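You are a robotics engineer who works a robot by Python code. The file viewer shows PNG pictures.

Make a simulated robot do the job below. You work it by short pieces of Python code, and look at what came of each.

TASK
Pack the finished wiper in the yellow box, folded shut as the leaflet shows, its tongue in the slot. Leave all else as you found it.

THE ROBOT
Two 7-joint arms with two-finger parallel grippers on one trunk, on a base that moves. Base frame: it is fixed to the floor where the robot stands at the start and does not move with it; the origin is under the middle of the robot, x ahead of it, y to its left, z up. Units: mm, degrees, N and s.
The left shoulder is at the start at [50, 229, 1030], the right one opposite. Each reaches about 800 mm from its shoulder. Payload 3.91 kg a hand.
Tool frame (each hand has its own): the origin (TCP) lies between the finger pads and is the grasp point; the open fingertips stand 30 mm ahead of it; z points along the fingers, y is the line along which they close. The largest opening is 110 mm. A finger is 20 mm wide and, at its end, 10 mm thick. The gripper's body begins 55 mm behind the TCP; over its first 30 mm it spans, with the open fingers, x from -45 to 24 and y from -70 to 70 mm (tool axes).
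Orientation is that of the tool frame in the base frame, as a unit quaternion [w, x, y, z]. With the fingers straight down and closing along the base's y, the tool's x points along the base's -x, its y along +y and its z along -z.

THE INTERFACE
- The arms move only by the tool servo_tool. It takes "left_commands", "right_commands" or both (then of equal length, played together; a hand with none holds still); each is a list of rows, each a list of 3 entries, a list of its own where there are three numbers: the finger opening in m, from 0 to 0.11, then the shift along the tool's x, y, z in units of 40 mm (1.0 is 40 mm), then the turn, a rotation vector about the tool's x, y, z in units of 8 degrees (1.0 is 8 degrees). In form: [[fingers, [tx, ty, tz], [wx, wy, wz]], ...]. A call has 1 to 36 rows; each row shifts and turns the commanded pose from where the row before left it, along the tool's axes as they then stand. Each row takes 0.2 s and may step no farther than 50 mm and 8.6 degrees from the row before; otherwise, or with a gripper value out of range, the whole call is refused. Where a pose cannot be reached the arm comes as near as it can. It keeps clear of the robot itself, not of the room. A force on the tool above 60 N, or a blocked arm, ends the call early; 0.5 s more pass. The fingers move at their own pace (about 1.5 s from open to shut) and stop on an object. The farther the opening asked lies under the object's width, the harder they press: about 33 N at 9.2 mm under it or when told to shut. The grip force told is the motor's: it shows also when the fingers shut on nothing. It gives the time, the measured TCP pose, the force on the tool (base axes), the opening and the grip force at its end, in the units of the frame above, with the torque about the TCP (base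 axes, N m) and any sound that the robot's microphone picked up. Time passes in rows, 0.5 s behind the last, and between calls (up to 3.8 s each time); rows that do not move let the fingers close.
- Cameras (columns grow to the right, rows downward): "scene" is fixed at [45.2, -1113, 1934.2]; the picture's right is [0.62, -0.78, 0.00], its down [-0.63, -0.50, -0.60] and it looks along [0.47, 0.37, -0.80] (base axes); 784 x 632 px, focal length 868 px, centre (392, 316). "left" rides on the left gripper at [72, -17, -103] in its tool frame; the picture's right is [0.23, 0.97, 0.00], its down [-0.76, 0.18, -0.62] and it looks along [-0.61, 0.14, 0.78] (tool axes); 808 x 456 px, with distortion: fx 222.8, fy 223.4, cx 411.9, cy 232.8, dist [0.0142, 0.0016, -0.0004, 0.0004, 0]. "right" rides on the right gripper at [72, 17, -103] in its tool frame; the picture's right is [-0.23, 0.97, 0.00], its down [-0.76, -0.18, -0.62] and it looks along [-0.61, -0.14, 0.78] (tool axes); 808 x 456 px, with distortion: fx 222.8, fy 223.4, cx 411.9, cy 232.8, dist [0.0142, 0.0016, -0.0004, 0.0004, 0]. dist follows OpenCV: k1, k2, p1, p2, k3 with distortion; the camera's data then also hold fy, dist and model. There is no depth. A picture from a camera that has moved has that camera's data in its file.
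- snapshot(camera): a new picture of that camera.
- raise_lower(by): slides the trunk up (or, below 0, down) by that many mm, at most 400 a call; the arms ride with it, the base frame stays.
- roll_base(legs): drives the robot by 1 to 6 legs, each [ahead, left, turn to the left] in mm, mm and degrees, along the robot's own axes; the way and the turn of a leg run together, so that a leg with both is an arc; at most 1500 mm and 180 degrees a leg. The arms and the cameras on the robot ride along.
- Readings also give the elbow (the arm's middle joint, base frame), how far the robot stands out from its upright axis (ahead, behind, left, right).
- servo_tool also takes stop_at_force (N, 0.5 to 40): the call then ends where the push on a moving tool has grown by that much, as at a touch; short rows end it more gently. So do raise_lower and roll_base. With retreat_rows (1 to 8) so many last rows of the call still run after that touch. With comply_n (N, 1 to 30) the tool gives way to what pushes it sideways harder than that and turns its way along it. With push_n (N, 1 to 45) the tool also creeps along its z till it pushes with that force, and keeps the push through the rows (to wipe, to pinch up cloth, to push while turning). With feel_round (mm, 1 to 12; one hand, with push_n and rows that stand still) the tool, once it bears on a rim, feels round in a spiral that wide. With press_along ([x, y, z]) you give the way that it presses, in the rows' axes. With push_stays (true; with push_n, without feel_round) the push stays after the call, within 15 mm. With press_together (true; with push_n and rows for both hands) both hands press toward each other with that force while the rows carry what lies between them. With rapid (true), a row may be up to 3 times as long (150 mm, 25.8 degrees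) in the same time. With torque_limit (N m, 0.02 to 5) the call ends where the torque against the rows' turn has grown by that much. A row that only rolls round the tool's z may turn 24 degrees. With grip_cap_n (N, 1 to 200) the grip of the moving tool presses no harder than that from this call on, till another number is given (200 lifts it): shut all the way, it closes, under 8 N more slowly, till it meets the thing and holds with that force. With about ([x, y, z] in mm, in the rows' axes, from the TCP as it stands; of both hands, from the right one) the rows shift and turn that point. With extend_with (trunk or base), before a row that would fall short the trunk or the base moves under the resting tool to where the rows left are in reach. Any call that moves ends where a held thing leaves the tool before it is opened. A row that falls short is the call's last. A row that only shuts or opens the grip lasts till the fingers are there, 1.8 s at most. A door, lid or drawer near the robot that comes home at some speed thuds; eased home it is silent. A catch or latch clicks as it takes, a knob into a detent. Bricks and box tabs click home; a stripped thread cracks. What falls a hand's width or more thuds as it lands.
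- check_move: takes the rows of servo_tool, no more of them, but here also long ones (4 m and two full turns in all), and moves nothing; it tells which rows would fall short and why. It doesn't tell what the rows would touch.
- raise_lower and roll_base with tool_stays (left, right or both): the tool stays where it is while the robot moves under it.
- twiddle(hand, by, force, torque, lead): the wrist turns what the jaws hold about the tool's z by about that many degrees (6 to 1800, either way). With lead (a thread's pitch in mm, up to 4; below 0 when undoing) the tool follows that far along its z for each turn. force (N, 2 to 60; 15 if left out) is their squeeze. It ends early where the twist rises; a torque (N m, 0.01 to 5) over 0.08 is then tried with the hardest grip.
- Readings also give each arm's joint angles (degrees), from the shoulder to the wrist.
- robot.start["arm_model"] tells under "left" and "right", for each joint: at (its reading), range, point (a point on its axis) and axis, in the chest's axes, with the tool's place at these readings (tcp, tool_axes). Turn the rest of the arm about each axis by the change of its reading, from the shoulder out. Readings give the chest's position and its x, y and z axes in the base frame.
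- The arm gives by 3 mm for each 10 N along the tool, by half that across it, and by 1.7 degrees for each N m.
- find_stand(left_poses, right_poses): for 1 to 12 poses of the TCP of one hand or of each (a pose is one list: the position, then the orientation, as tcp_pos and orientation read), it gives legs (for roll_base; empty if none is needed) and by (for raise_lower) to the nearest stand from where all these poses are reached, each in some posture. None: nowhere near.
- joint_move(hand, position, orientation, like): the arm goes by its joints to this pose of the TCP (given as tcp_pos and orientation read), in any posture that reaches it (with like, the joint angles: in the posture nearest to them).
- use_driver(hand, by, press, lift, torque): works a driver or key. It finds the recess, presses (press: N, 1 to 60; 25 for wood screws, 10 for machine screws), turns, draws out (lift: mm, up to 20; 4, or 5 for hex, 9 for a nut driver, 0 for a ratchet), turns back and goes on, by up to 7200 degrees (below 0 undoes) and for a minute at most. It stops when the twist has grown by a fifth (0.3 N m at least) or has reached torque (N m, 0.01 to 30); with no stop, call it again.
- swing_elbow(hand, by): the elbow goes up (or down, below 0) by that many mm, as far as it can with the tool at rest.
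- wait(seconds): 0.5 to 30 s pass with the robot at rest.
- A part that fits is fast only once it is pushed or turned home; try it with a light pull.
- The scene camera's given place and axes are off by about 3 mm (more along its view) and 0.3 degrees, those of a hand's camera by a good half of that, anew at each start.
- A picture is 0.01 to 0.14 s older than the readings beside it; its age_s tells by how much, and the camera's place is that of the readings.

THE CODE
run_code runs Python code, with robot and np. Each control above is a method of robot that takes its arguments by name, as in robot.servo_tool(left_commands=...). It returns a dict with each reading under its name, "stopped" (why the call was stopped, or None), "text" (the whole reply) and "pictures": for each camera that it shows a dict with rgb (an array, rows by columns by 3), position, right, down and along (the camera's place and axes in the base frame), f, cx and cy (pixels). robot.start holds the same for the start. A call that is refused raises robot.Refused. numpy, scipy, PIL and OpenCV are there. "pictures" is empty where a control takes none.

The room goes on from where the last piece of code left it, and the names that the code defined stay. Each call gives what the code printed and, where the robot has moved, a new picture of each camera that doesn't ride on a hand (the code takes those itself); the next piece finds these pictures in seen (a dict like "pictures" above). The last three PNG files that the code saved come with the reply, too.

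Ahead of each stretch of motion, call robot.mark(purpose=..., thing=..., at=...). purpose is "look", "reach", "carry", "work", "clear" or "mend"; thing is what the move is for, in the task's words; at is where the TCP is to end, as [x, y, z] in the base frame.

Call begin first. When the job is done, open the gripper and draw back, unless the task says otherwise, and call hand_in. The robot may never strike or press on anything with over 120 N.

Request:
begin()

```text
The code runs in /workdir/runs/start0.
time_s: 0.0
left_tcp_pos: [409.6, -77.9, 977.6]
left_orientation: [0.0, 0.0, 1.0, 0.0]
left_ft_force: [-0.2, -0.1, 0.8]
left_moment: [0.0, -0.01, 0.01]
left_width: 109.9
left_grasp_force: 0.1
left_joint angles: [90.5, -3.7, -64.5, 80.5, 86.0, -115.2, 83.4]
left_elbow: [356.5, 190.7, 1041.3]
right_tcp_pos: [326.4, -351.8, 1039.0]
right_orientation: [0.0, 0.0, 1.0, 0.0]
right_ft_force: [0.3, 0.0, 0.7]
right_moment: [-0.01, 0.0, -0.02]
right_width: 110.0
right_grasp_force: 0.0
right_joint angles: [-0.7, 117.0, 24.5, 114.7, -55.4, 97.8, -146.7]
right_elbow: [69.2, -498.2, 1176.4]
trunk travel left (down, up): [-250.0, 253.0]
robot x, y, heading: [-4.2, -0.9, -0.0]
stands out: [454.0, 295.0, 295.0, 575.0]
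chest position: [0.7, 0.0, 1030.6]
chest axes: [[1.0, 0.0, 0.0], [0.0, 1.0, 0.0], [0.0, 0.0, 1.0]]
at 0 s; pictures: scene
```

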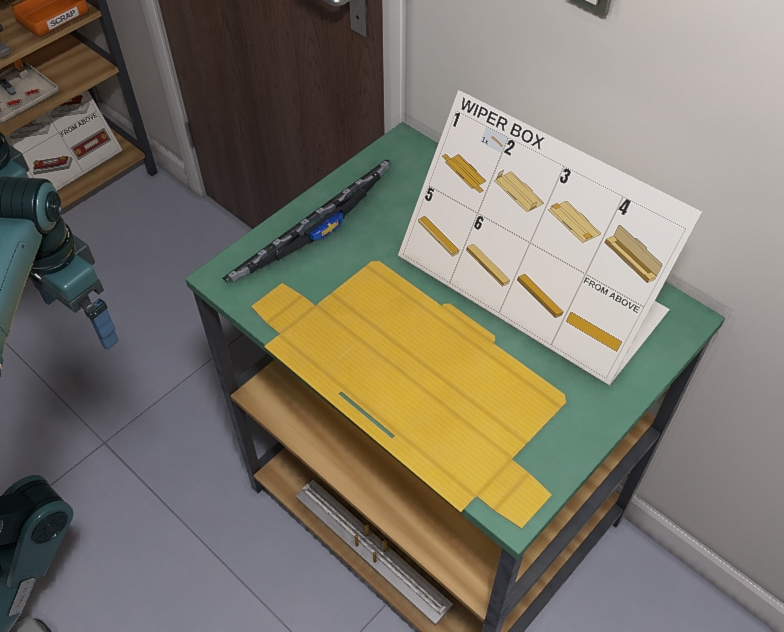

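```python
from PIL import Image
import cv2, json
print(robot.start.keys())
print(robot.start['text'])
print(robot.start['arm_model'])
S=robot.start['pictures']['scene']
print({k:v for k,v in S.items() if k!='rgb'})
im=Image.fromarray(S['rgb'])
im.crop((390,80,710,390)).resize((1600,1550),Image.LANCZOS).save('leaf.png')
for c in ['left','right']:
    r=robot.snapshot(camera=c)
    p=r['pictures'][c]
    print({k:v for k,v in p.items() if k!='rgb'})
    Image.fromarray(p['rgb']).resize((1616,912),Image.LANCZOS).save(c+'.png')
```

```text
dict_keys(['stopped', 'text', 'time_s', 'left_tcp_pos', 'left_orientation', 'left_ft_force', 'left_moment', 'left_width', 'left_grasp_force', 'left_joint angles', 'left_elbow', 'right_tcp_pos', 'right_orientation', 'right_ft_force', 'right_moment', 'right_width', 'right_grasp_force', 'right_joint angles', 'right_elbow', 'trunk travel left (down, up)', 'robot x, y, heading', 'stands out', 'chest position', 'chest axes', 'pictures', 'arm_model'])
time_s: 0.0
left_tcp_pos: [409.6, -77.9, 977.6]
left_orientation: [0.0, 0.0, 1.0, 0.0]
left_ft_force: [-0.2, -0.1, 0.8]
left_moment: [0.0, -0.01, 0.01]
left_width: 109.9
left_grasp_force: 0.1
left_joint angles: [90.5, -3.7, -64.5, 80.5, 86.0, -115.2, 83.4]
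left_elbow: [356.5, 190.7, 1041.3]
right_tcp_pos: [326.4, -351.8, 1039.0]
right_orientation: [0.0, 0.0, 1.0, 0.0]
right_ft_force: [0.3, 0.0, 0.7]
right_moment: [-0.01, 0.0, -0.02]
right_width: 110.0
right_grasp_force: 0.0
right_joint angles: [-0.7, 117.0, 24.5, 114.7, -55.4, 97.8, -146.7]
right_elbow: [69.2, -498.2, 1176.4]
trunk travel left (down, up): [-250.0, 253.0]
robot x, y, heading: [-4.2, -0.9, -0.0]
stands out: [454.0, 295.0, 295.0, 575.0]
chest position: [0.7, 0.0, 1030.6]
chest axes: [[1.0, 0.0, 0.0], [0.0, 1.0, 0.0], [0.0, 0.0, 1.0]]
{'left': {'at': [90.46, -3.68, -64.52, 80.48, 86.0, -115.17, 83.4], 'range': [[-66.0, 170.0], [-23.0, 147.0], [-147.0, 147.0], [2.0, 144.0], [-164.0, 164.0], [-115.0, 115.0], [-172.0, 172.0]], 'point': [[50.0, 164.6, 0.0], [50.0, 229.0, 0.0], [142.8, 223.0, 0.7], [358.1, 191.1, 11.1], [388.1, 106.5, 50.6], [409.4, -76.9, 137.3], [409.4, -76.9, 82.3]], 'axis': [[0.0, -1.0, 0.0], [-0.0079, 0.0, 1.0], [-0.9979, 0.0641, -0.0079], [-0.0204, -0.4293, -0.9029], [-0.1047, 0.8991, -0.4251], [-0.9933, -0.1156, 0.0001], [0.0001, -0.0002, 1.0]], 'slides': [False, False, False, False, False, False, False], 'tcp': [409.4, -76.9, -52.7], 'tool_axes': [[-1.0, -0.0006, 0.0001], [-0.0006, 1.0, 0.0002], [-0.0001, 0.0002, -1.0]]}, 'right': {'at': [-0.73, 116.98, 24.52, 114.75, -55.45, 97.78, -146.69], 'range': [[-66.0, 170.0], [-23.0, 147.0], [-147.0, 147.0], [2.0, 144.0], [-164.0, 164.0], [-115.0, 115.0], [-172.0, 172.0]], 'point': [[50.0, -164.6, 0.0], [50.0, -229.0, 0.0], [50.5, -311.9, 42.2], [70.1, -501.5, 147.8], [157.3, -463.9, 172.0], [326.3, -352.9, 199.7], [326.2, -352.9, 144.7]], 'axis': [[0.0, -1.0, 0.0], [-0.9999, 0.0, 0.0127], [0.0058, -0.8911, 0.4537], [-0.4047, 0.4128, 0.816], [0.828, 0.5441, 0.1354], [-0.5492, 0.8357, 0.0], [0.0, 0.0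, -1.0]], 'slides': [False, False, False, False, False, False, False], 'tcp': [326.2, -352.9, 9.7], 'tool_axes': [[-1.0, 0.0, 0.0], [0.0, 1.0, 0.0], [0.0, 0.0, -1.0]]}}
{'position': array([   45.2, -1113. ,  1934.2]), 'right': array([ 0.6207, -0.784 ,  0.    ]), 'down': array([-0.6261, -0.4957, -0.6019]), 'along': array([ 0.4719,  0.3736, -0.7986]), 'f': 868.2, 'cx': 392.0, 'cy': 316.0, 'age_s': 0.044}
{'position': array([ 336.4,  -95.1, 1080. ]), 'right': array([-0.2259,  0.9741,  0.002 ]), 'down': array([0.762 , 0.1754, 0.6234]), 'along': array([ 0.6069,  0.1423, -0.782 ]), 'f': 222.8, 'cx': 411.9, 'cy': 232.8, 'fy': 223.4, 'dist': array([ 0.0142,  0.0016, -0.0004,  0.0004,  0.    ]), 'model': 'radial', 'age_s': 0.05}
{'position': array([ 254.3, -336.8, 1143.5]), 'right': array([ 0.2277,  0.9738, -0.0013]), 'down': array([ 0.7616, -0.1772,  0.6233]), 'along': array([ 0.6067, -0.1429, -0.782 ]), 'f': 222.8, 'cx': 411.9, 'cy': 232.8, 'fy': 223.4, 'dist': array([ 0.0142,  0.0016, -0.0004,  0.0004,  0.    ]), 'model': 'radial', 'age_s': 0.047}
at 0 s; pictures: leaf.png, left.png, right.png
```

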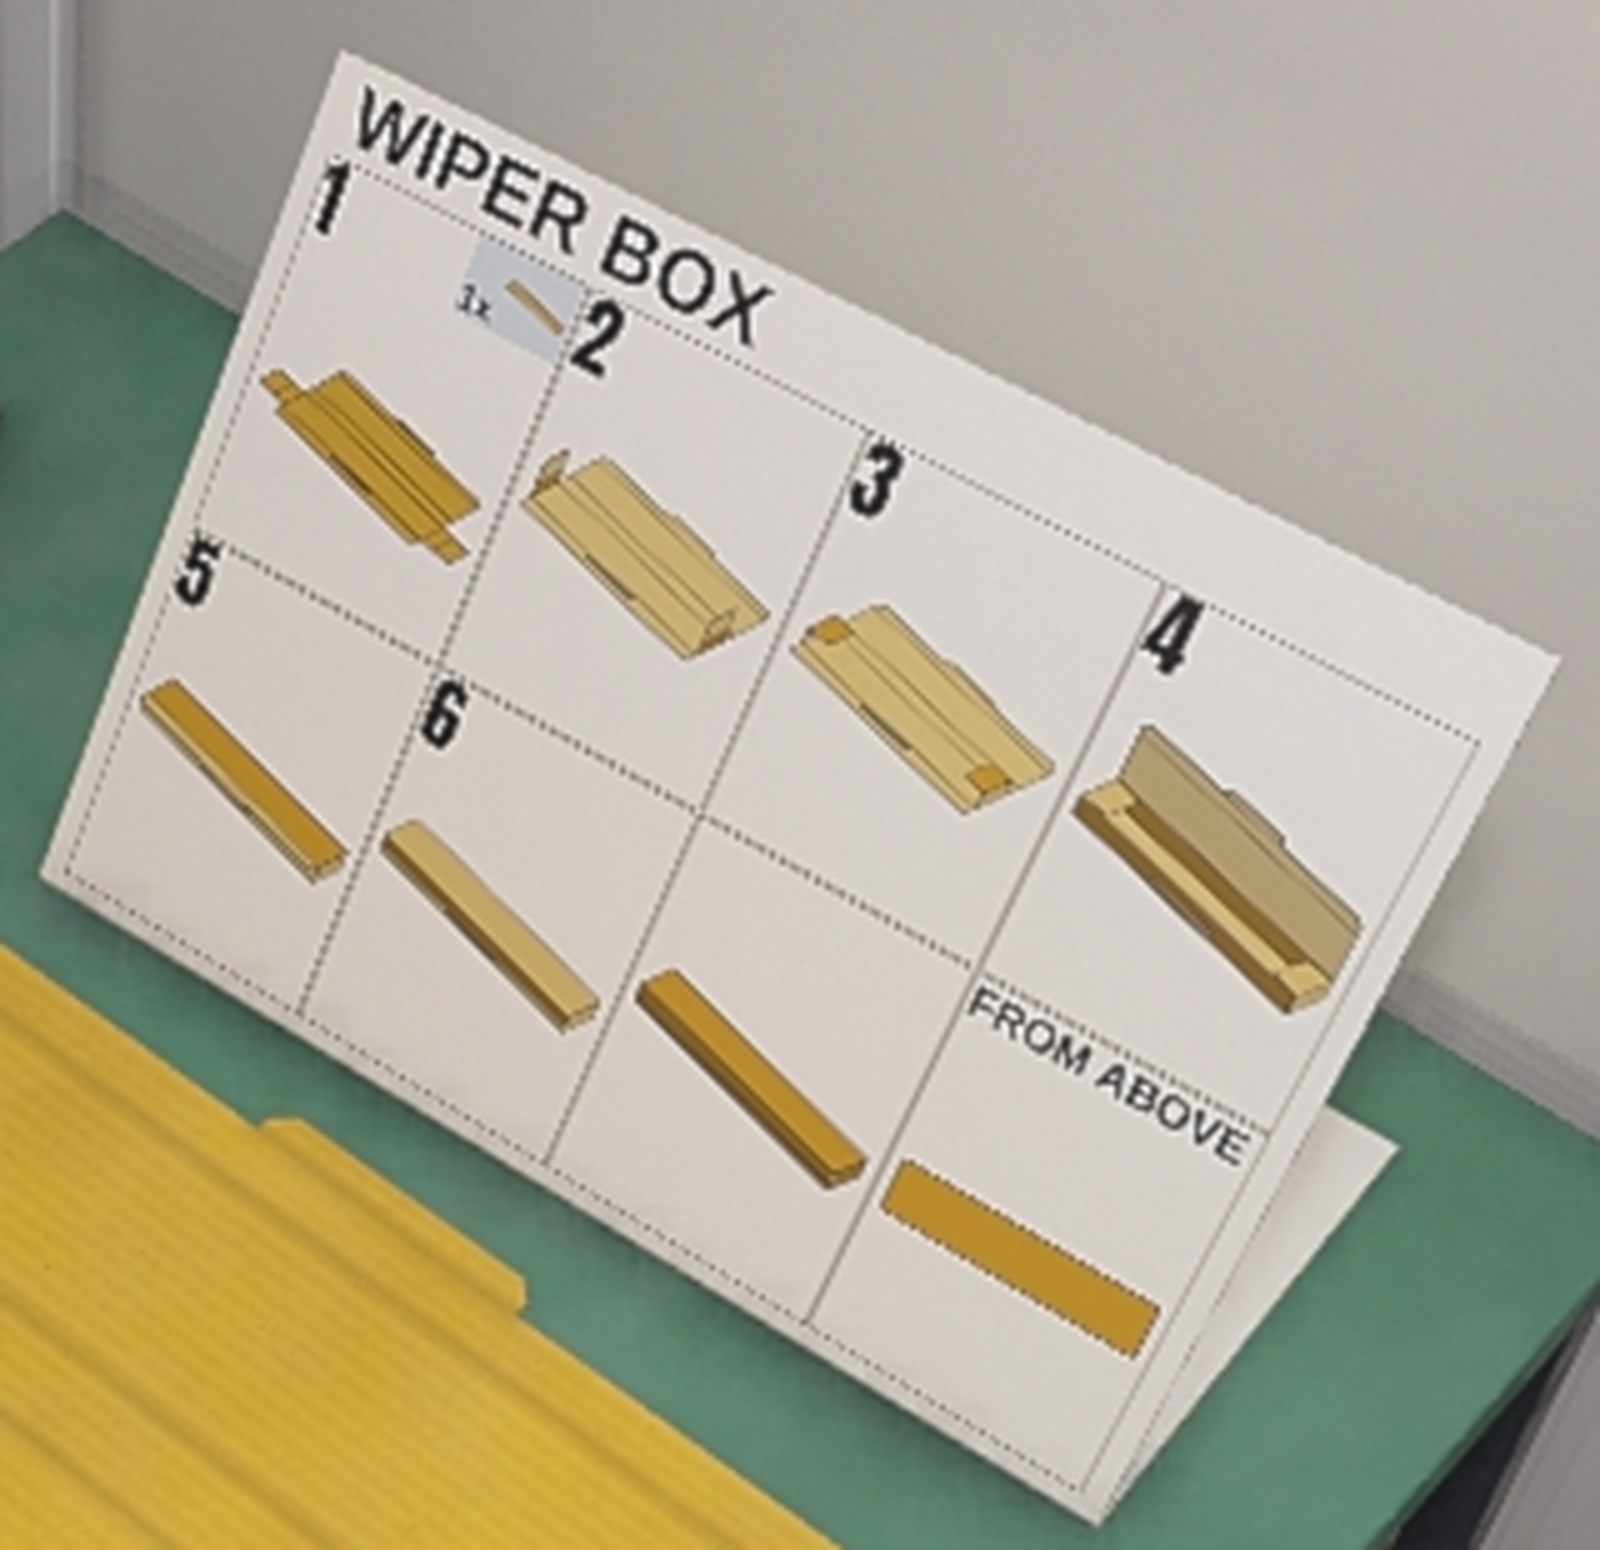

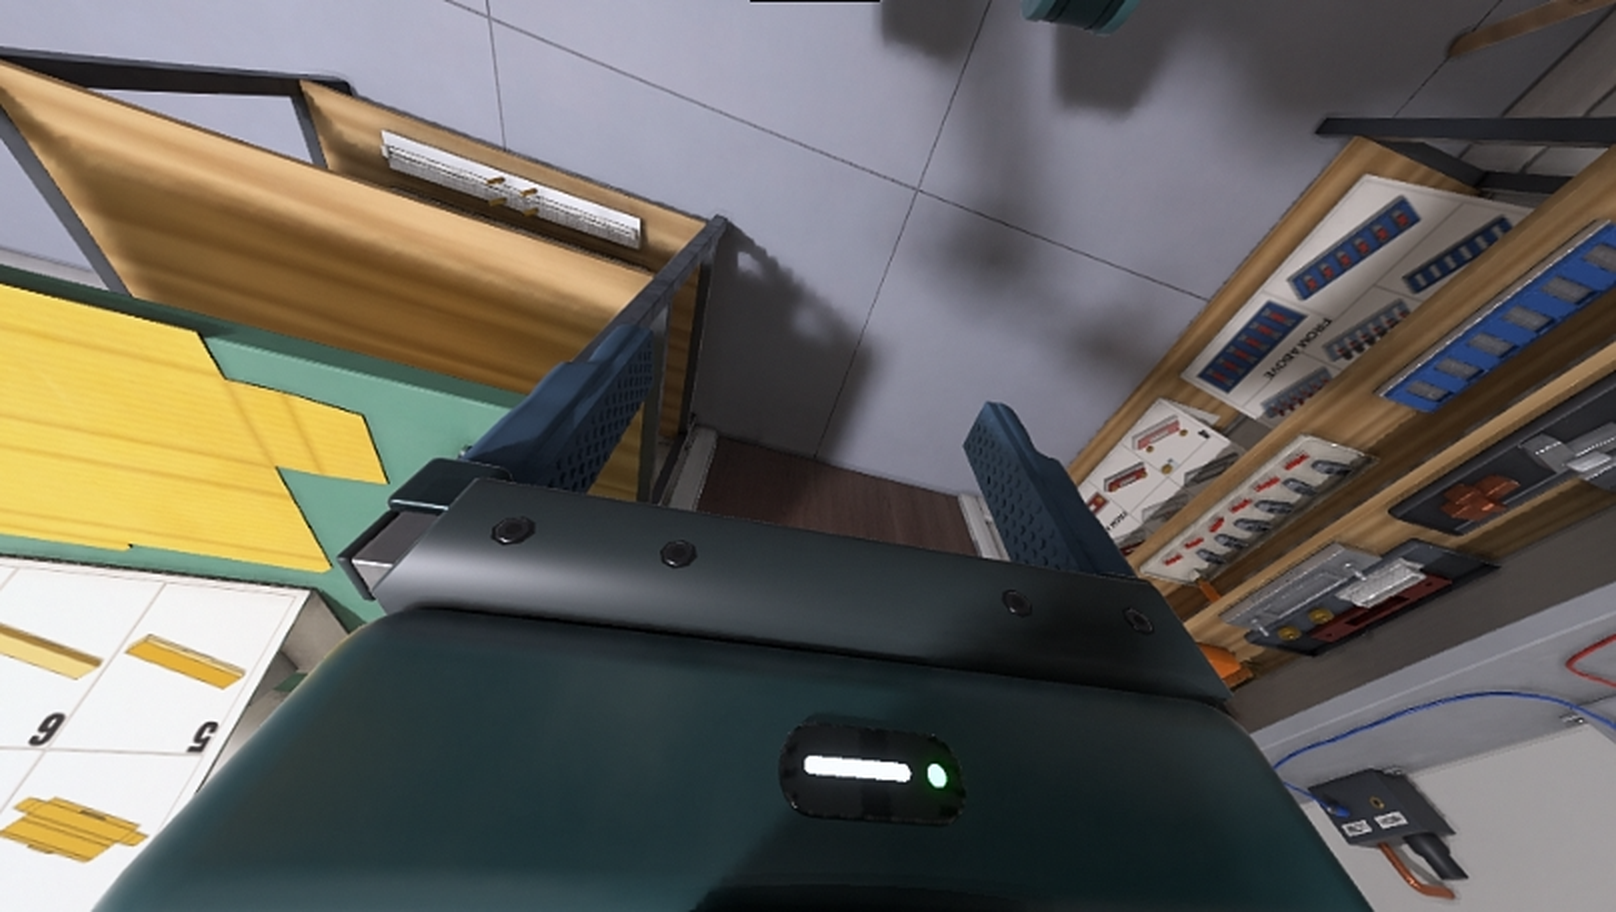

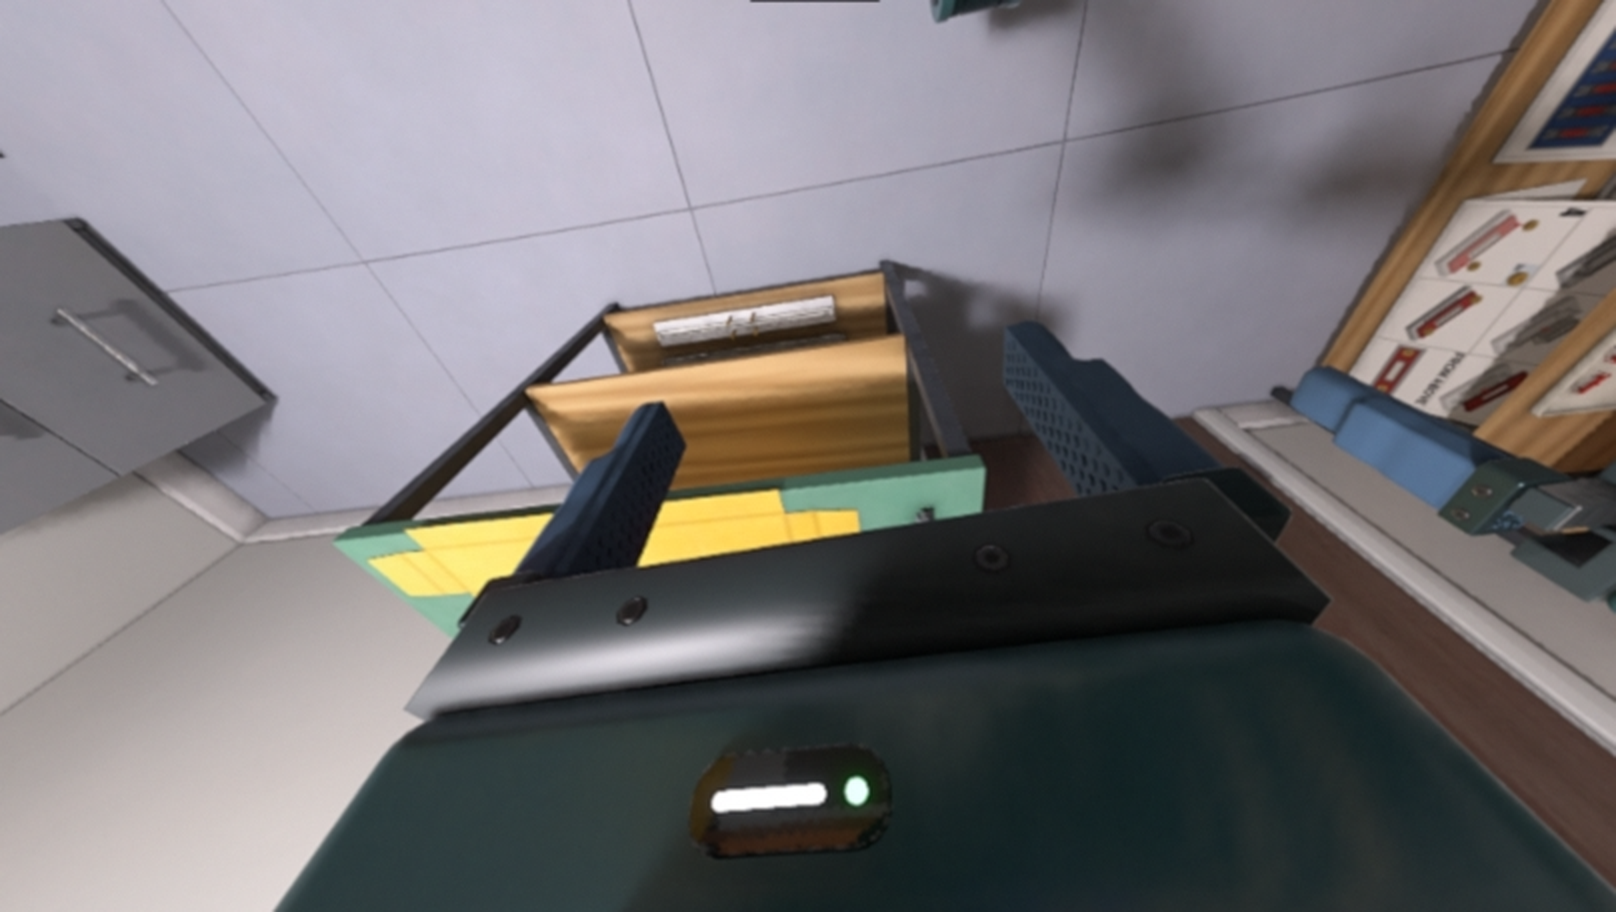

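```python
def snap(c,n=1):
    ims=[]
    for i in range(n):
        p=robot.snapshot(camera=c)['pictures'][c]
        ims.append(p['rgb'].astype(float))
    p=dict(p); p['rgb']=np.clip(np.mean(ims,0),0,255).astype(np.uint8)
    return p
def ray(p,u,v):
    if 'dist' in p:
        K=np.array([[p['f'],0,p['cx']],[0,p['fy'],p['cy']],[0,0,1]])
        x,y=cv2.undistortPoints(np.array([[[u,v]]],float),K,np.array(p['dist']))[0,0]
    else:
        x=(u-p['cx'])/p['f']; y=(v-p['cy'])/p['f']
    d=np.array(p['along'])+x*np.array(p['right'])+y*np.array(p['down'])
    return np.array(p['position'],float),d/np.linalg.norm(d)
def onz(p,u,v,z):
    o,d=ray(p,u,v); return o+d*(z-o[2])/d[2]
def proj(p,P):
    P=np.atleast_2d(P)-p['position']
    c=np.stack([P@p['right'],P@p['down'],P@p['along']],1)
    if 'dist' in p:
        K=np.array([[p['f'],0,p['cx']],[0,p['fy'],p['cy']],[0,0,1]])
        return cv2.projectPoints(c,np.zeros(3),np.zeros(3),K,np.array(p['dist']))[0][:,0]
    return np.stack([p['cx']+p['f']*c[:,0]/c[:,2],p['cy']+p['f']*c[:,1]/c[:,2]],1)
def tri(obs):
    A=np.zeros((3,3));b=np.zeros(3);rs=[]
    for p,u,v in obs:
        o,d=ray(p,u,v);M=np.eye(3)-np.outer(d,d);A+=M;b+=M@o;rs.append((o,d))
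    X=np.linalg.solve(A,b)
    return X,[round(float(np.linalg.norm(np.cross(X-o,d))),1) for o,d in rs]
def crop(p,box,s,name,grid=0):
    from PIL import ImageDraw
    im=Image.fromarray(p['rgb']).crop(box)
    im=im.resize((int(im.width*s),int(im.height*s)),Image.BICUBIC)
    if grid:
        d=ImageDraw.Draw(im)
        for x in range((box[0]//grid+1)*grid,box[2],grid):
            X=(x+.5-box[0])*s; d.line([(X,0),(X,10)],fill=(255,0,0)); d.text((X+2,10),str(x),fill=(255,0,0))
        for y in range((box[1]//grid+1)*grid,box[3],grid):
            Y=(y+.5-box[1])*s; d.line([(0,Y),(10,Y)],fill=(255,0,0)); d.text((12,Y-5),str(y),fill=(255,0,0))
    im.save(name)
S0=snap('scene',8);L0=snap('left',4);R0=snap('right',4)
crop(S0,(230,240,590,540),4.5,'a.png',20)
crop(S0,(180,110,420,310),6,'b.png',20)
crop(S0,(400,130,700,370),6,'c.png',20)
```

```text
at 0 s; pictures: a.png, b.png, c.png
```

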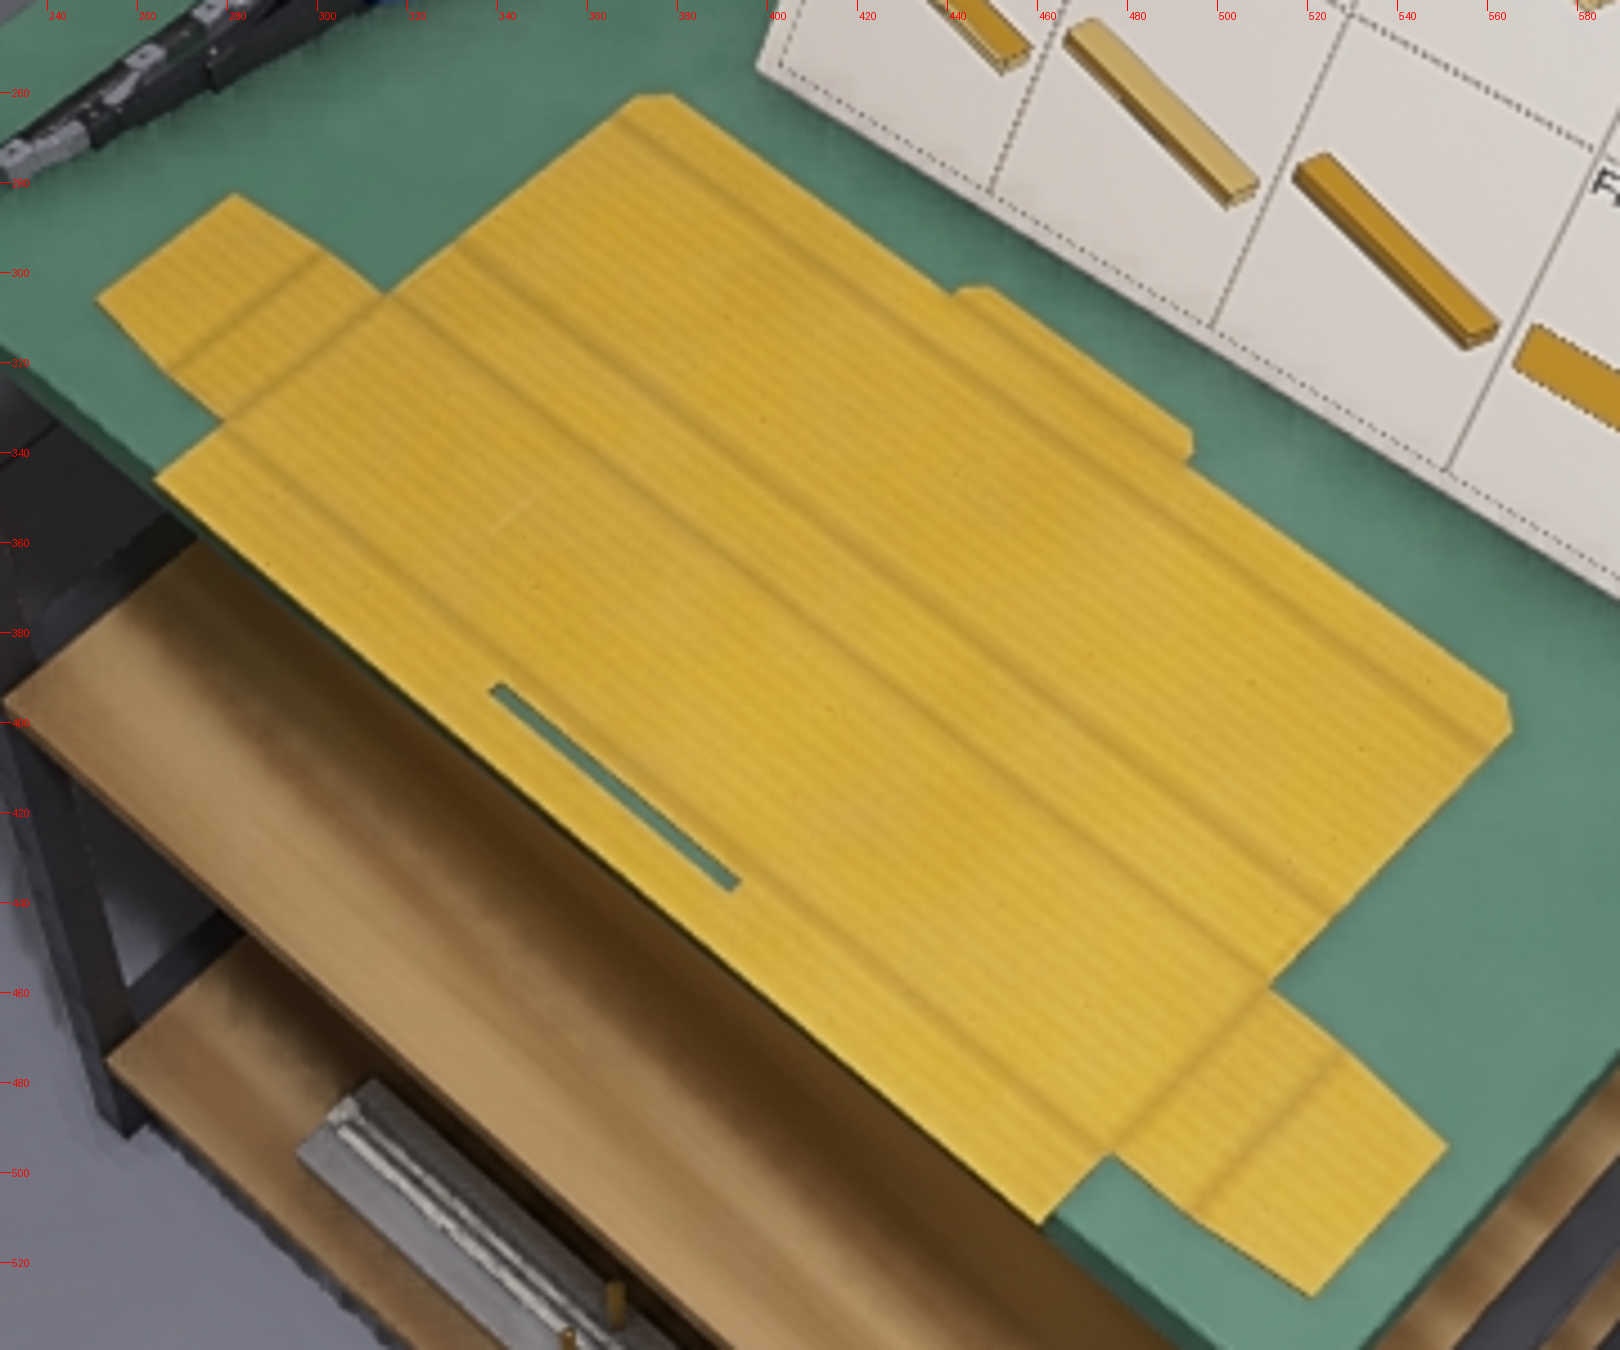

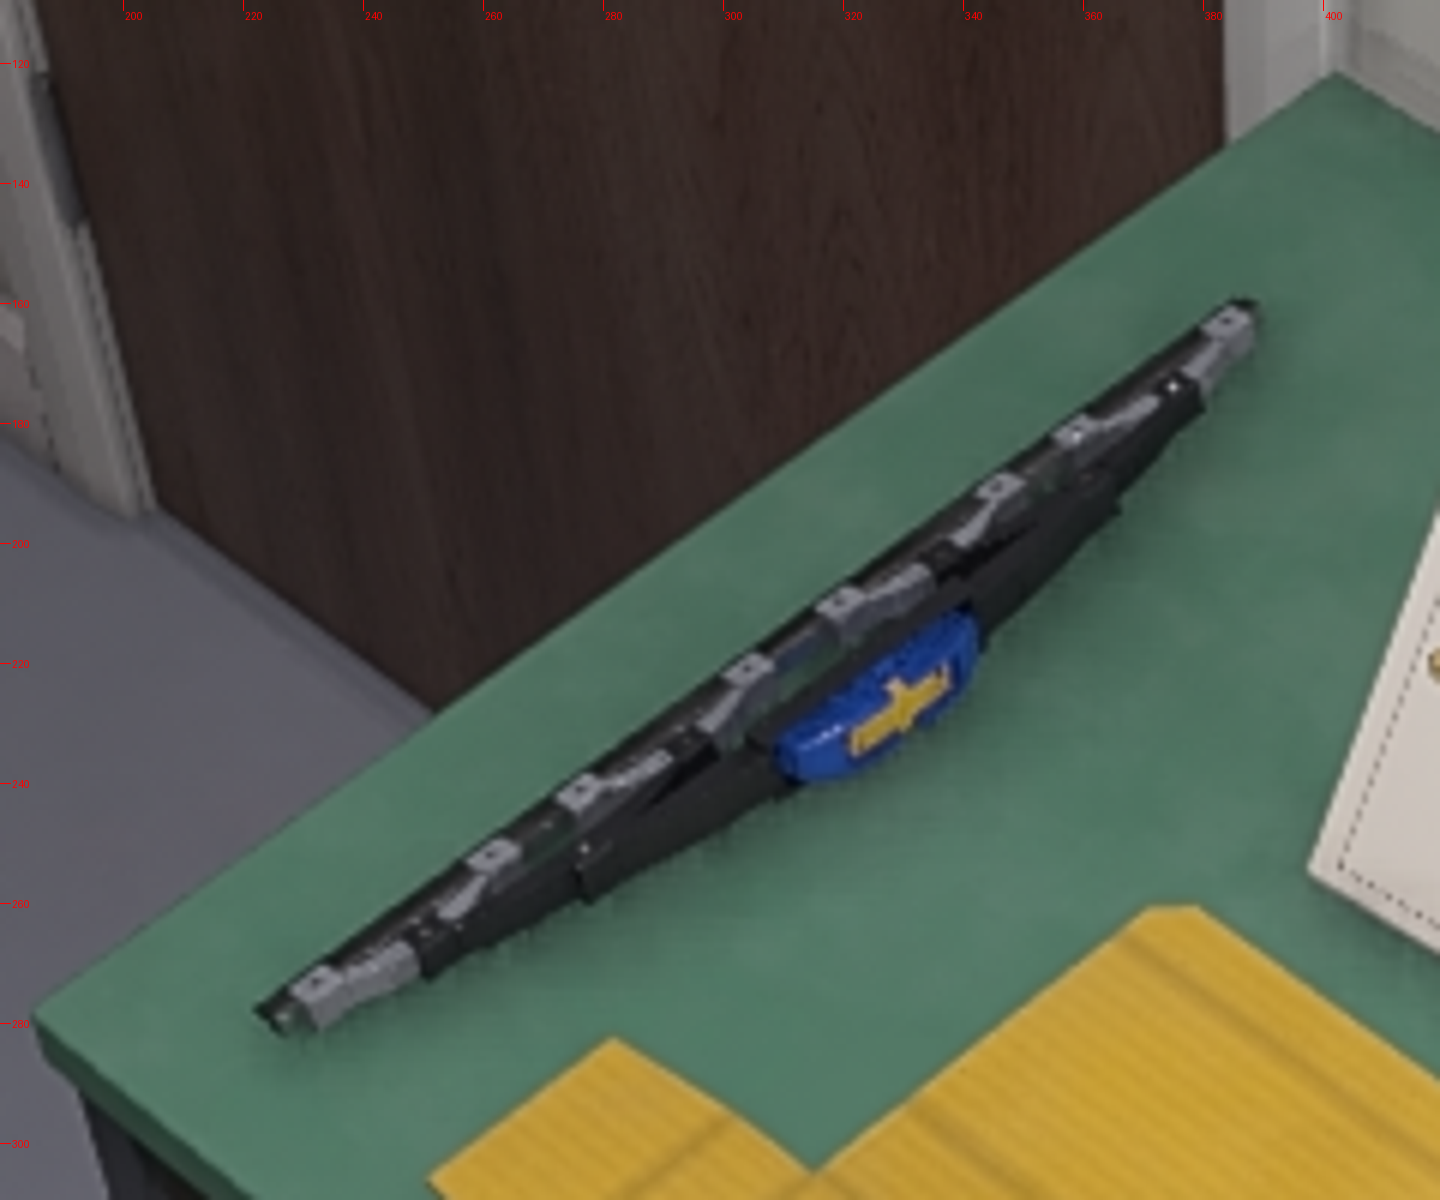

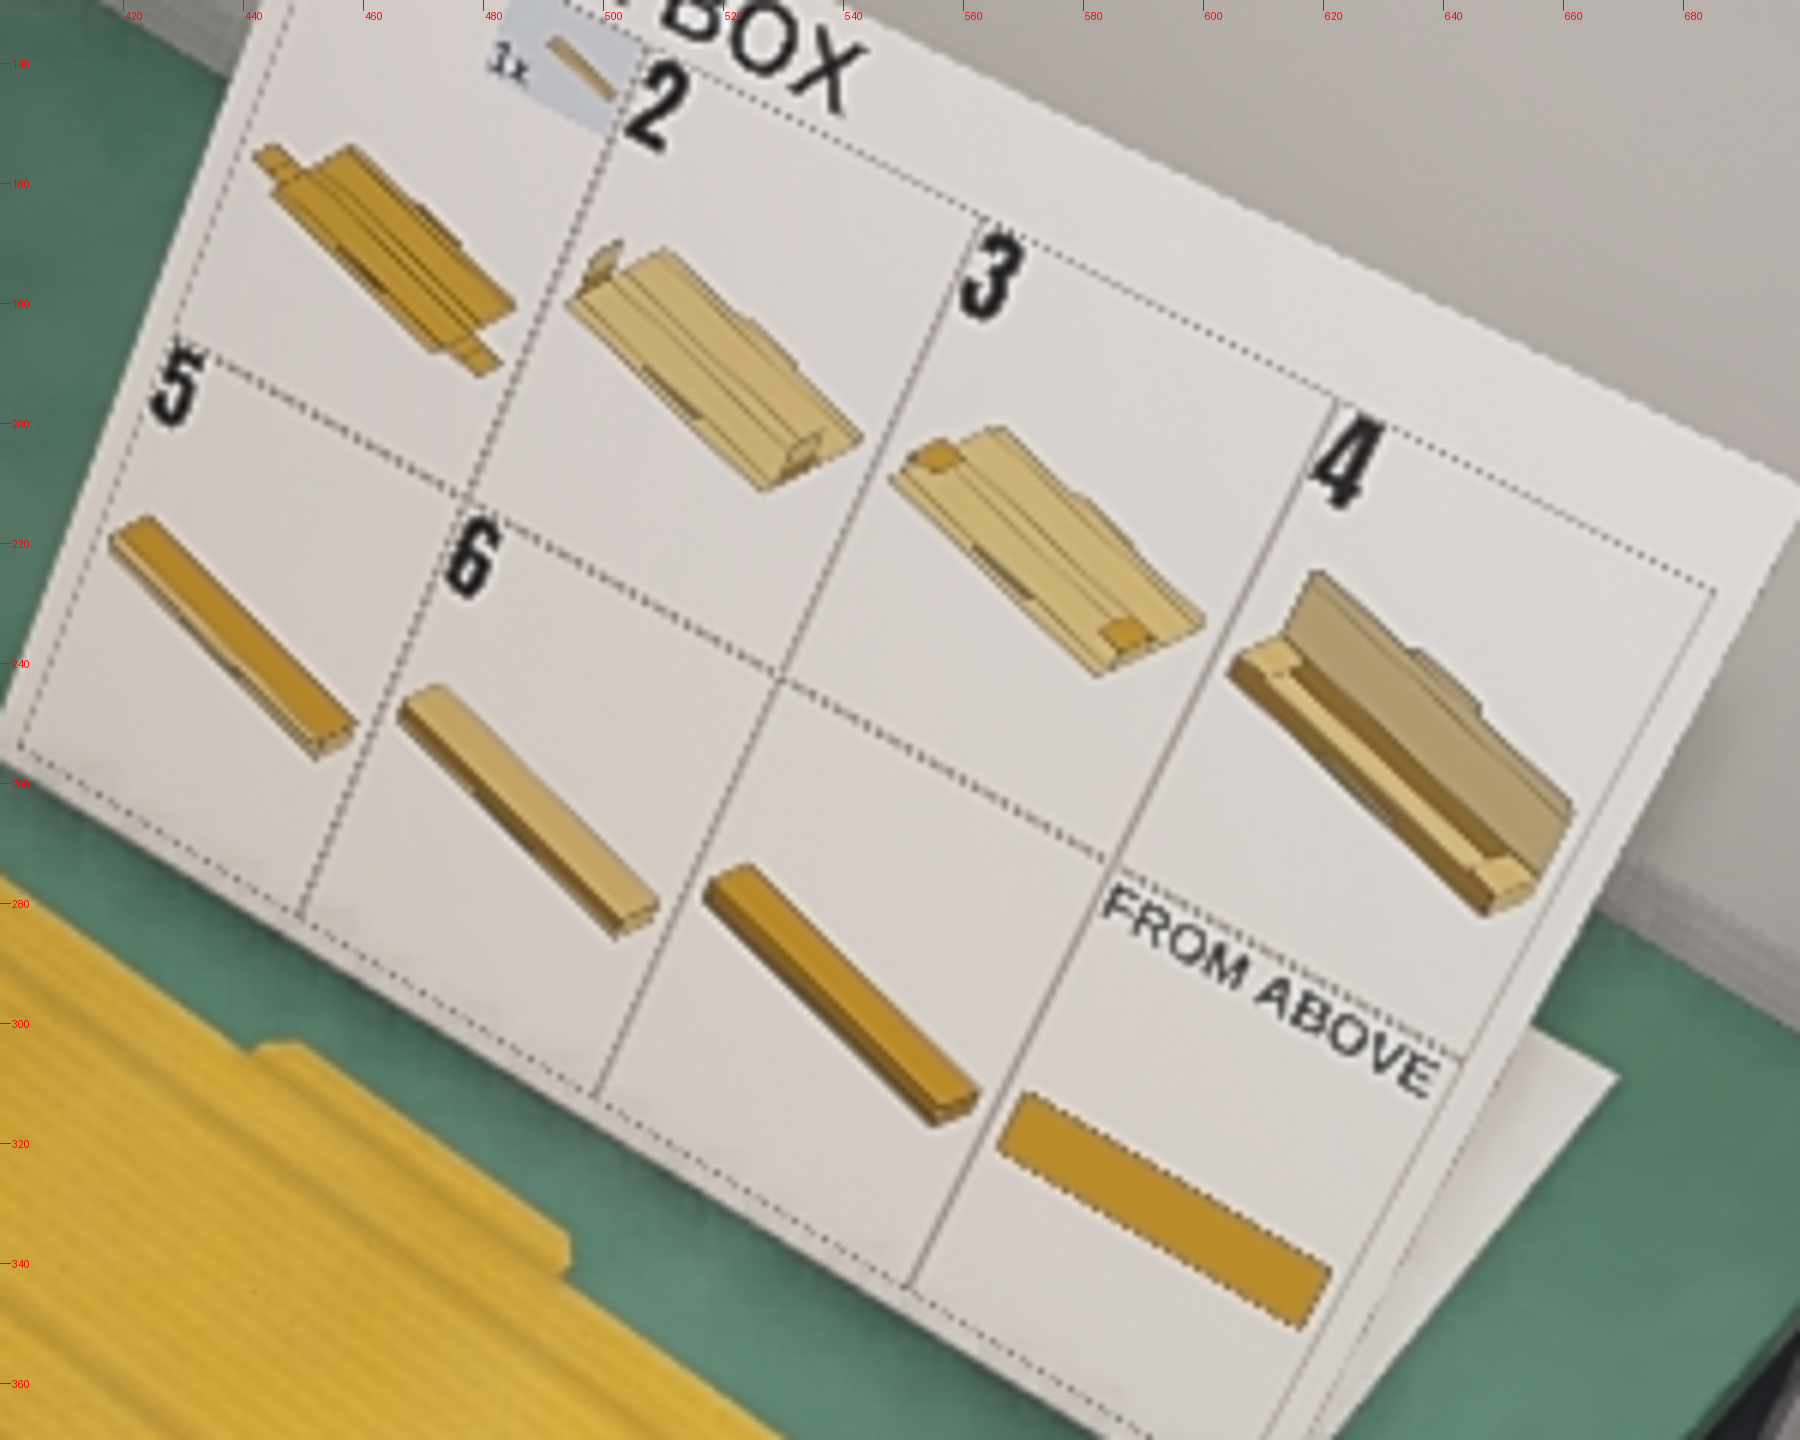

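```python
def A(x,y): return (230+x/4.5-.5,240+y/4.5-.5)
def H(x,y): return (x/2-.5,y/2-.5)
pts=[('frontL',A(154,481),H(197,330),H(779,490)),
('flapL near',A(96,299),H(363,414),H(858,510)),
('flapL far',A(235,192),H(387,483),None),
('innerL',A(385,294),H(276,467),None),
('frontR',A(1041,1225),None,H(405,530)),
('flapR near',A(1312,1297),None,H(368,561)),
('flapR far',A(1449,1146),None,H(407,596)),
('tableFL',(180+33/6-.5,110+1016/6-.5),None,H(984,467)),
]
for n,s,l,r in pts:
    obs=[(S0,*s)]
    if l: obs.append((L0,*l))
    if r: obs.append((R0,*r))
    print(n,*tri(obs))
```

```text
frontL [ 541.24959119 -456.32554679  796.4848781 ] [1.9, 3.1, 3.1]
flapL near [ 587.74382344 -382.48807174  796.35740052] [2.2, 3.3, 4.0]
flapL far [ 656.01082786 -391.41842298  796.98137796] [1.5, 1.5]
innerL [ 655.12852958 -467.38157158  797.33003308] [0.9, 0.9]
frontR [ 505.2496435  -870.76467516  799.1945803 ] [1.5, 1.5]
flapR near [ 537.58474056 -949.94018192  800.64820661] [0.9, 0.9]
flapR far [ 604.09236215 -956.78237391  802.94830752] [2.1, 2.1]
tableFL [ 569.64469765 -244.05962224  782.64500975] [2.1, 2.1]
at 0 s; pictures: none, as the robot has not moved
```

```python
from PIL import ImageDraw
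def topview(p,z,xr,yr,s,name,grid=50):
    xs=np.arange(xr[1],xr[0],-1/s); ys=np.arange(yr[1],yr[0],-1/s)
    X,Y=np.meshgrid(xs,ys,indexing='ij')
    P=np.stack([X.ravel(),Y.ravel(),np.full(X.size,z)],1)
    uv=proj(p,P).reshape(len(xs),len(ys),2).astype(np.float32)
    out=cv2.remap(p['rgb'],uv[...,0],uv[...,1],cv2.INTER_CUBIC)
    im=Image.fromarray(out);d=ImageDraw.Draw(im)
    for x in range(int(np.ceil(xr[0]/grid))*grid,int(xr[1]),grid):
        for y in range(int(np.ceil(yr[0]/grid))*grid,int(yr[1]),grid):
            u=(yr[1]-y)*s;v=(xr[1]-x)*s
            d.line([(u-4,v),(u+4,v)],fill=(255,0,0));d.line([(u,v-4),(u,v+4)],fill=(255,0,0))
        d.text((2,(xr[1]-x)*s-5),str(x),fill=(255,255,255))
    for y in range(int(np.ceil(yr[0]/grid))*grid,int(yr[1]),grid):
        d.text(((yr[1]-y)*s-10,2),str(y),fill=(255,255,255))
    im.save(name); return out
_=topview(S0,798,(450,1150),(-1050,-200),2,'a.png')
P={'frontL':A(154,481),'frontR':A(1041,1225),'c1L':A(225,420),'c1R':A(1112,1154),'c2L':A(385,294),'c2R':A(1270,987),
'c3L':A(460,237),'c3R':A(1338,915),'c4L':A(612,115),'c4R':A(1490,753),'lipL1':A(637,96),'lipL2':A(672,94),'lipR1':A(1513,731),'lipR2':A(1507,694),
'tonL0':A(952,295),'tonL1':A(962,287),'tonL2':A(988,286),'tonR2':A(1191,430),'tonR1':A(1194,453),'tonR0':A(1186,463),
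'flLn':A(96,299),'flLf':A(235,192),'eLn':A(168,374),'eLf':A(327,250),'flRn':A(1312,1297),'flRf':A(1449,1146),'eRn':A(1193,1218),'eRf':A(1345,1048),
'slot1':A(487,691),'slot2':A(501,681),'slot3':A(743,882),'slot4':A(731,893)}
W={k:onz(S0,*v,798)[:2] for k,v in P.items()}
o=(W['c1L']+W['c1R'])/2; ey=W['c1L']-W['c1R']; ey/=np.linalg.norm(ey); ex=np.array([ey[1],-ey[0]])
print(o,ex,np.degrees(np.arctan2(ex[1],ex[0])))
for k,v in W.items(): print(k,v.round(1),np.round([(v-o)@ex,(v-o)@ey],1))
```

```text
[ 558.87674378 -666.93134033] [ 0.99613236 -0.08786539] -5.040816541069359
frontL [ 541.8 -458.6] [-35.3 206. ]
frontR [ 507.3 -870.1] [ -33.5 -207. ]
c1L [ 577.1 -460.1] [  0.  207.6]
c1R [ 540.6 -873.7] [   0.  -207.6]
c2L [ 655.7 -467.3] [ 78.9 207.4]
c2R [ 620.5 -880.2] [  80.1 -207. ]
c3L [ 693.1 -471.4] [116.6 206.6]
c3R [ 656.3 -883. ] [ 116.1 -206.7]
c4L [ 774.1 -477.9] [197.8 207.2]
c4R [ 740.1 -889.5] [ 200.1 -205.8]
lipL1 [ 787.4 -479.4] [211.2 206.9]
lipL2 [ 796.5 -489.3] [221.1 197.9]
lipR1 [ 752.4 -891. ] [ 212.4 -206.2]
lipR2 [ 763.7 -881.7] [ 222.9 -195.9]
tonL0 [ 784.7 -631. ] [221.8  55.6]
tonL1 [ 790.  -631.7] [227.2  55.4]
tonL2 [ 796.3 -638.9] [234.1  48.8]
tonR2 [ 788.7 -734.5] [234.8 -47.1]
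tonR1 [ 781. -741.] [227.7 -54.3]
tonR0 [ 775.6 -741.2] [222.4 -55. ]
flLn [ 588.1 -385.6] [  4.3 282.8]
flLf [ 657.1 -391.1] [ 73.6 283.4]
eLn [ 579.4 -429.9] [ -0.4 237.9]
eLf [ 657.8 -436.7] [ 78.4 238. ]
flRn [ 539.7 -949.3] [   5.7 -283. ]
flRf [ 608.8 -955.5] [  75.1 -283. ]
eRn [ 538.6 -905.9] [   0.8 -239.9]
eRf [ 617.2 -911.1] [  79.6 -238.1]
slot1 [ 548.6 -608.1] [-15.4  57.7]
slot2 [ 554.7 -609.2] [-9.3 57.1]
slot3 [ 544.8 -722.4] [ -9.1 -56.5]
slot4 [ 539.1 -721.9] [-14.8 -56.4]
at 0 s; pictures: a.png
```

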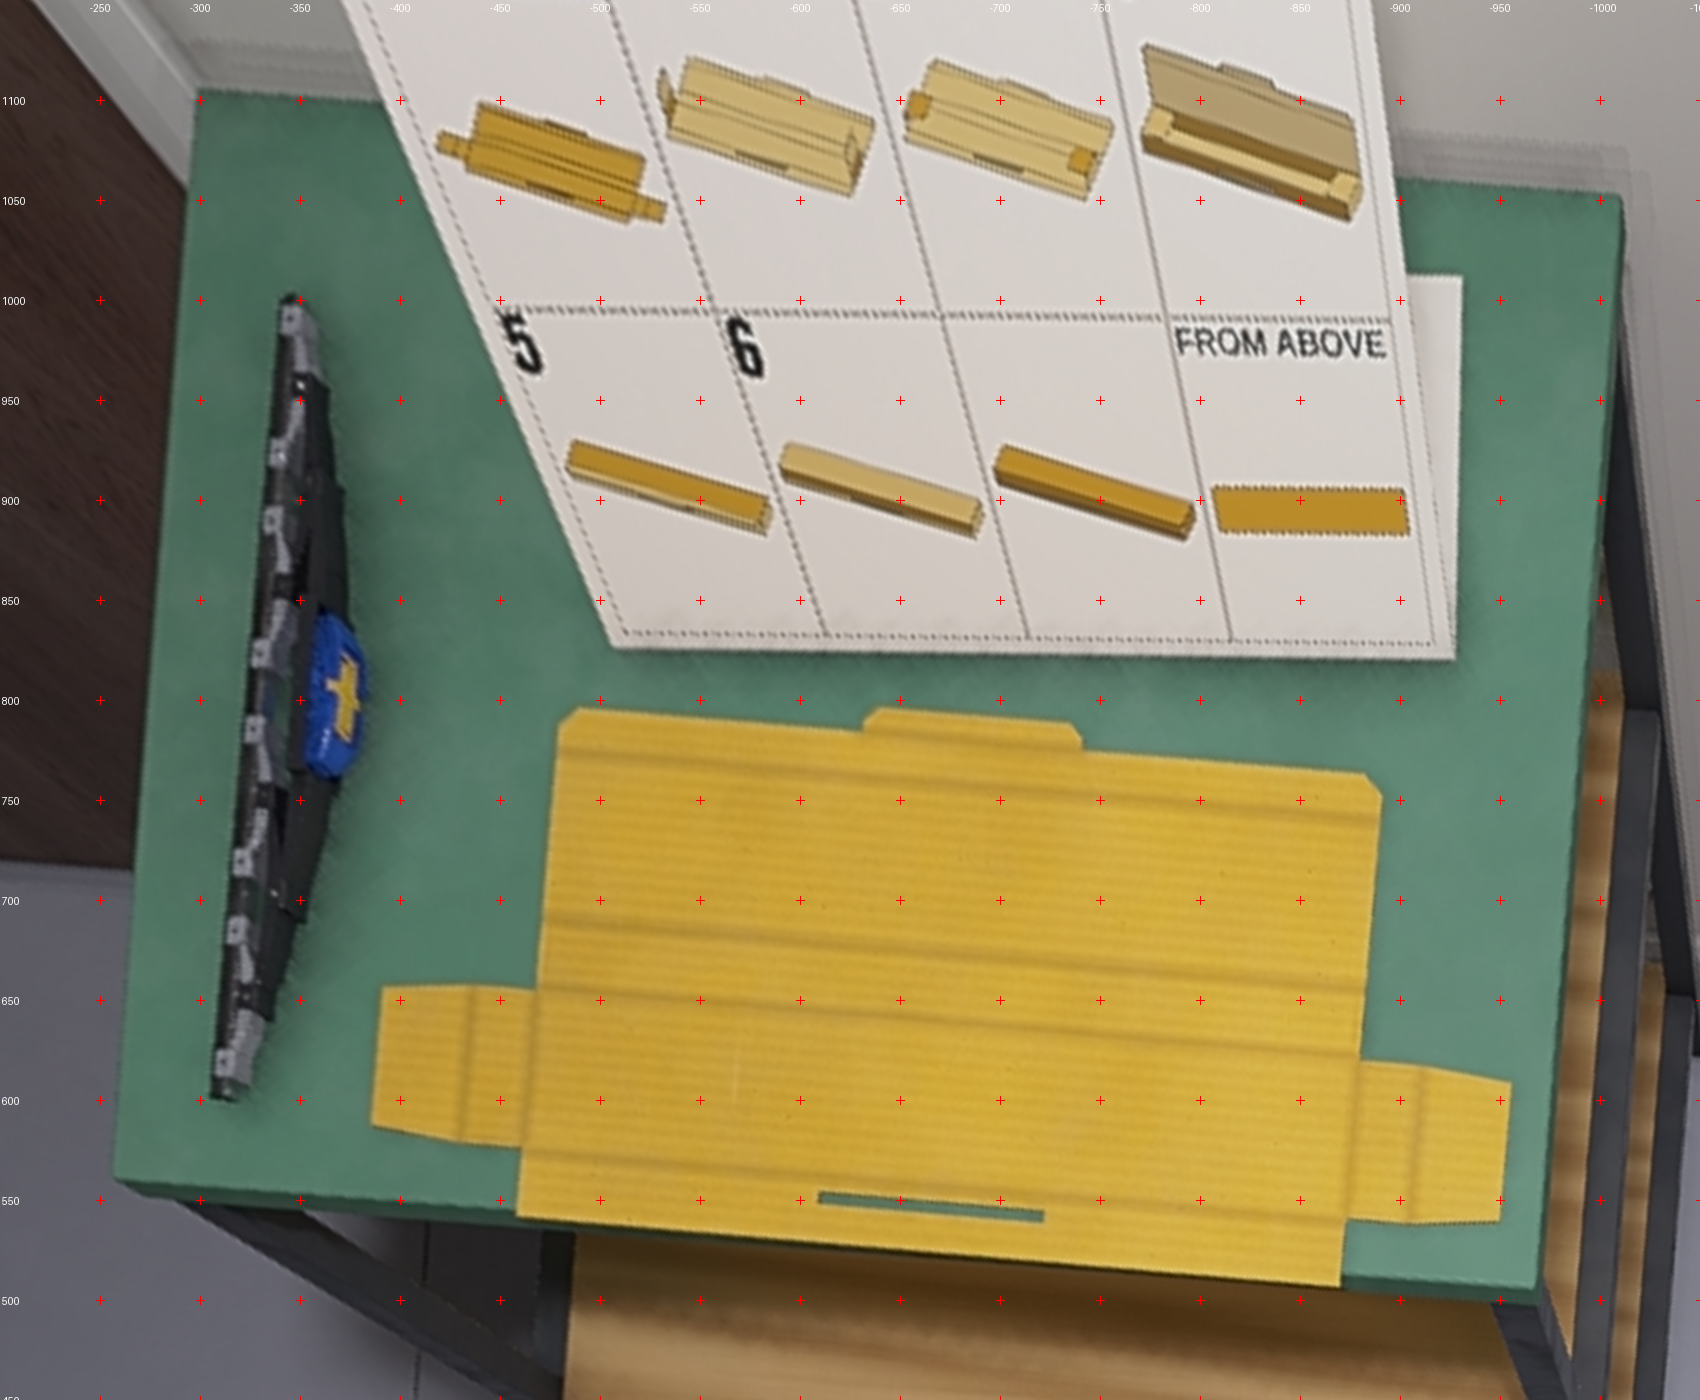

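```python
from scipy.spatial.transform import Rotation as Rot, Slerp
from scipy.optimize import least_squares
np.set_printoptions(suppress=True,precision=2,linewidth=160)
for px in [(80,220),(275,400),(615,305),(888,262),(245,543)]:
    print(px,onz(R0,*H(*px),0))
AM=robot.start['arm_model']
ST=dict(robot.start)
def q2R(q): return Rot.from_quat([q[1],q[2],q[3],q[0]]).as_matrix()
def R2q(R):
    q=Rot.from_matrix(R).as_quat(); return [float(q[3]),float(q[0]),float(q[1]),float(q[2])]
def rv(ax,deg): 
    ax=np.array(ax,float); return Rot.from_rotvec(ax/np.linalg.norm(ax)*np.radians(deg)).as_matrix()
def fk(h,q,chest=None):
    m=AM[h]; R=np.eye(3); t=np.zeros(3); pts=[]
    for i in range(7):
        p=np.array(m['point'][i]); pts.append(R@p+t)
        Ri=rv(m['axis'][i],q[i]-m['at'][i])
        t=t+R@(p-Ri@p); R=R@Ri
    P=R@np.array(m['tcp'])+t; Rt=R@np.array(m['tool_axes']).T
    pts=np.array(pts)
    if chest is not None:
        c,C=chest; P=C@P+c; Rt=C@Rt; pts=pts@C.T+c
    return P,Rt,pts
def ik(h,P,R,chest,q0,w=0.02):
    lo,hi=np.array(AM[h]['range']).T
    q0=np.clip(np.array(q0,float),lo+1e-3,hi-1e-3)
    def f(q):
        p,r,_=fk(h,q,chest)
        return np.r_[p-P,Rot.from_matrix(r@R.T).as_rotvec()*300,w*(q-q0)]
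    s=least_squares(f,q0,bounds=(lo,hi))
    return s.x,np.linalg.norm(s.fun[:6])
def chest_now(): return np.array(ST['chest position']),np.array(ST['chest axes']).T
for h in ['left','right']:
    print(fk(h,ST[h+'_joint angles'],chest_now())[0], fk(h,[0,0,0,2,0,0,0])[0], '\n',fk(h,[0,0,0,2,0,0,0])[1],'\n',fk(h,[0,0,0,2,0,0,0])[2])
    print(fk(h,[0,0,0,90,0,0,0])[0],'\n',fk(h,[0,0,0,90,0,0,0])[1])
```

```text
(80, 220) [   94.72 -1989.38     0.  ]
(275, 400) [  545.32 -2032.78     0.  ]
(615, 305) [ 511.33 -945.7     0.  ]
(888, 262) [ 566.84 -255.93    0.  ]
(245, 543) [ 1007.36 -2717.57     0.  ]
[409.94 -76.96 978.26] [  66.92  229.   -800.35] 
 [[-1.    0.    0.03]
 [ 0.    1.    0.  ]
 [-0.03  0.   -1.  ]] 
 [[  50.    164.6     0.  ]
 [  50.    229.      0.  ]
 [  49.95  228.97  -93.  ]
 [  69.95  229.08 -309.98]
 [  53.23  229.05 -406.61]
 [  60.3   229.01 -610.46]
 [  62.22  229.02 -665.43]]
[ 559.91  228.95 -330.11] 
 [[-0.  0.  1.]
 [ 0.  1. -0.]
 [-1.  0. -0.]]
[ 326.89 -352.97 1040.55] [  67.21 -229.   -800.42] 
 [[-1.    0.    0.03]
 [ 0.    1.   -0.  ]
 [-0.03 -0.   -1.  ]] 
 [[  50.   -164.6     0.  ]
 [  50.   -229.      0.  ]
 [  49.97 -229.    -93.02]
 [  70.03 -228.98 -310.01]
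 [  53.41 -228.97 -406.58]
 [  60.48 -228.93 -610.54]
 [  62.49 -228.99 -665.51]]
[ 560.05 -228.98 -329.94] 
 [[ 0.  0.  1.]
 [ 0.  1. -0.]
 [-1.  0.  0.]]
at 0 s; pictures: none, as the robot has not moved
```

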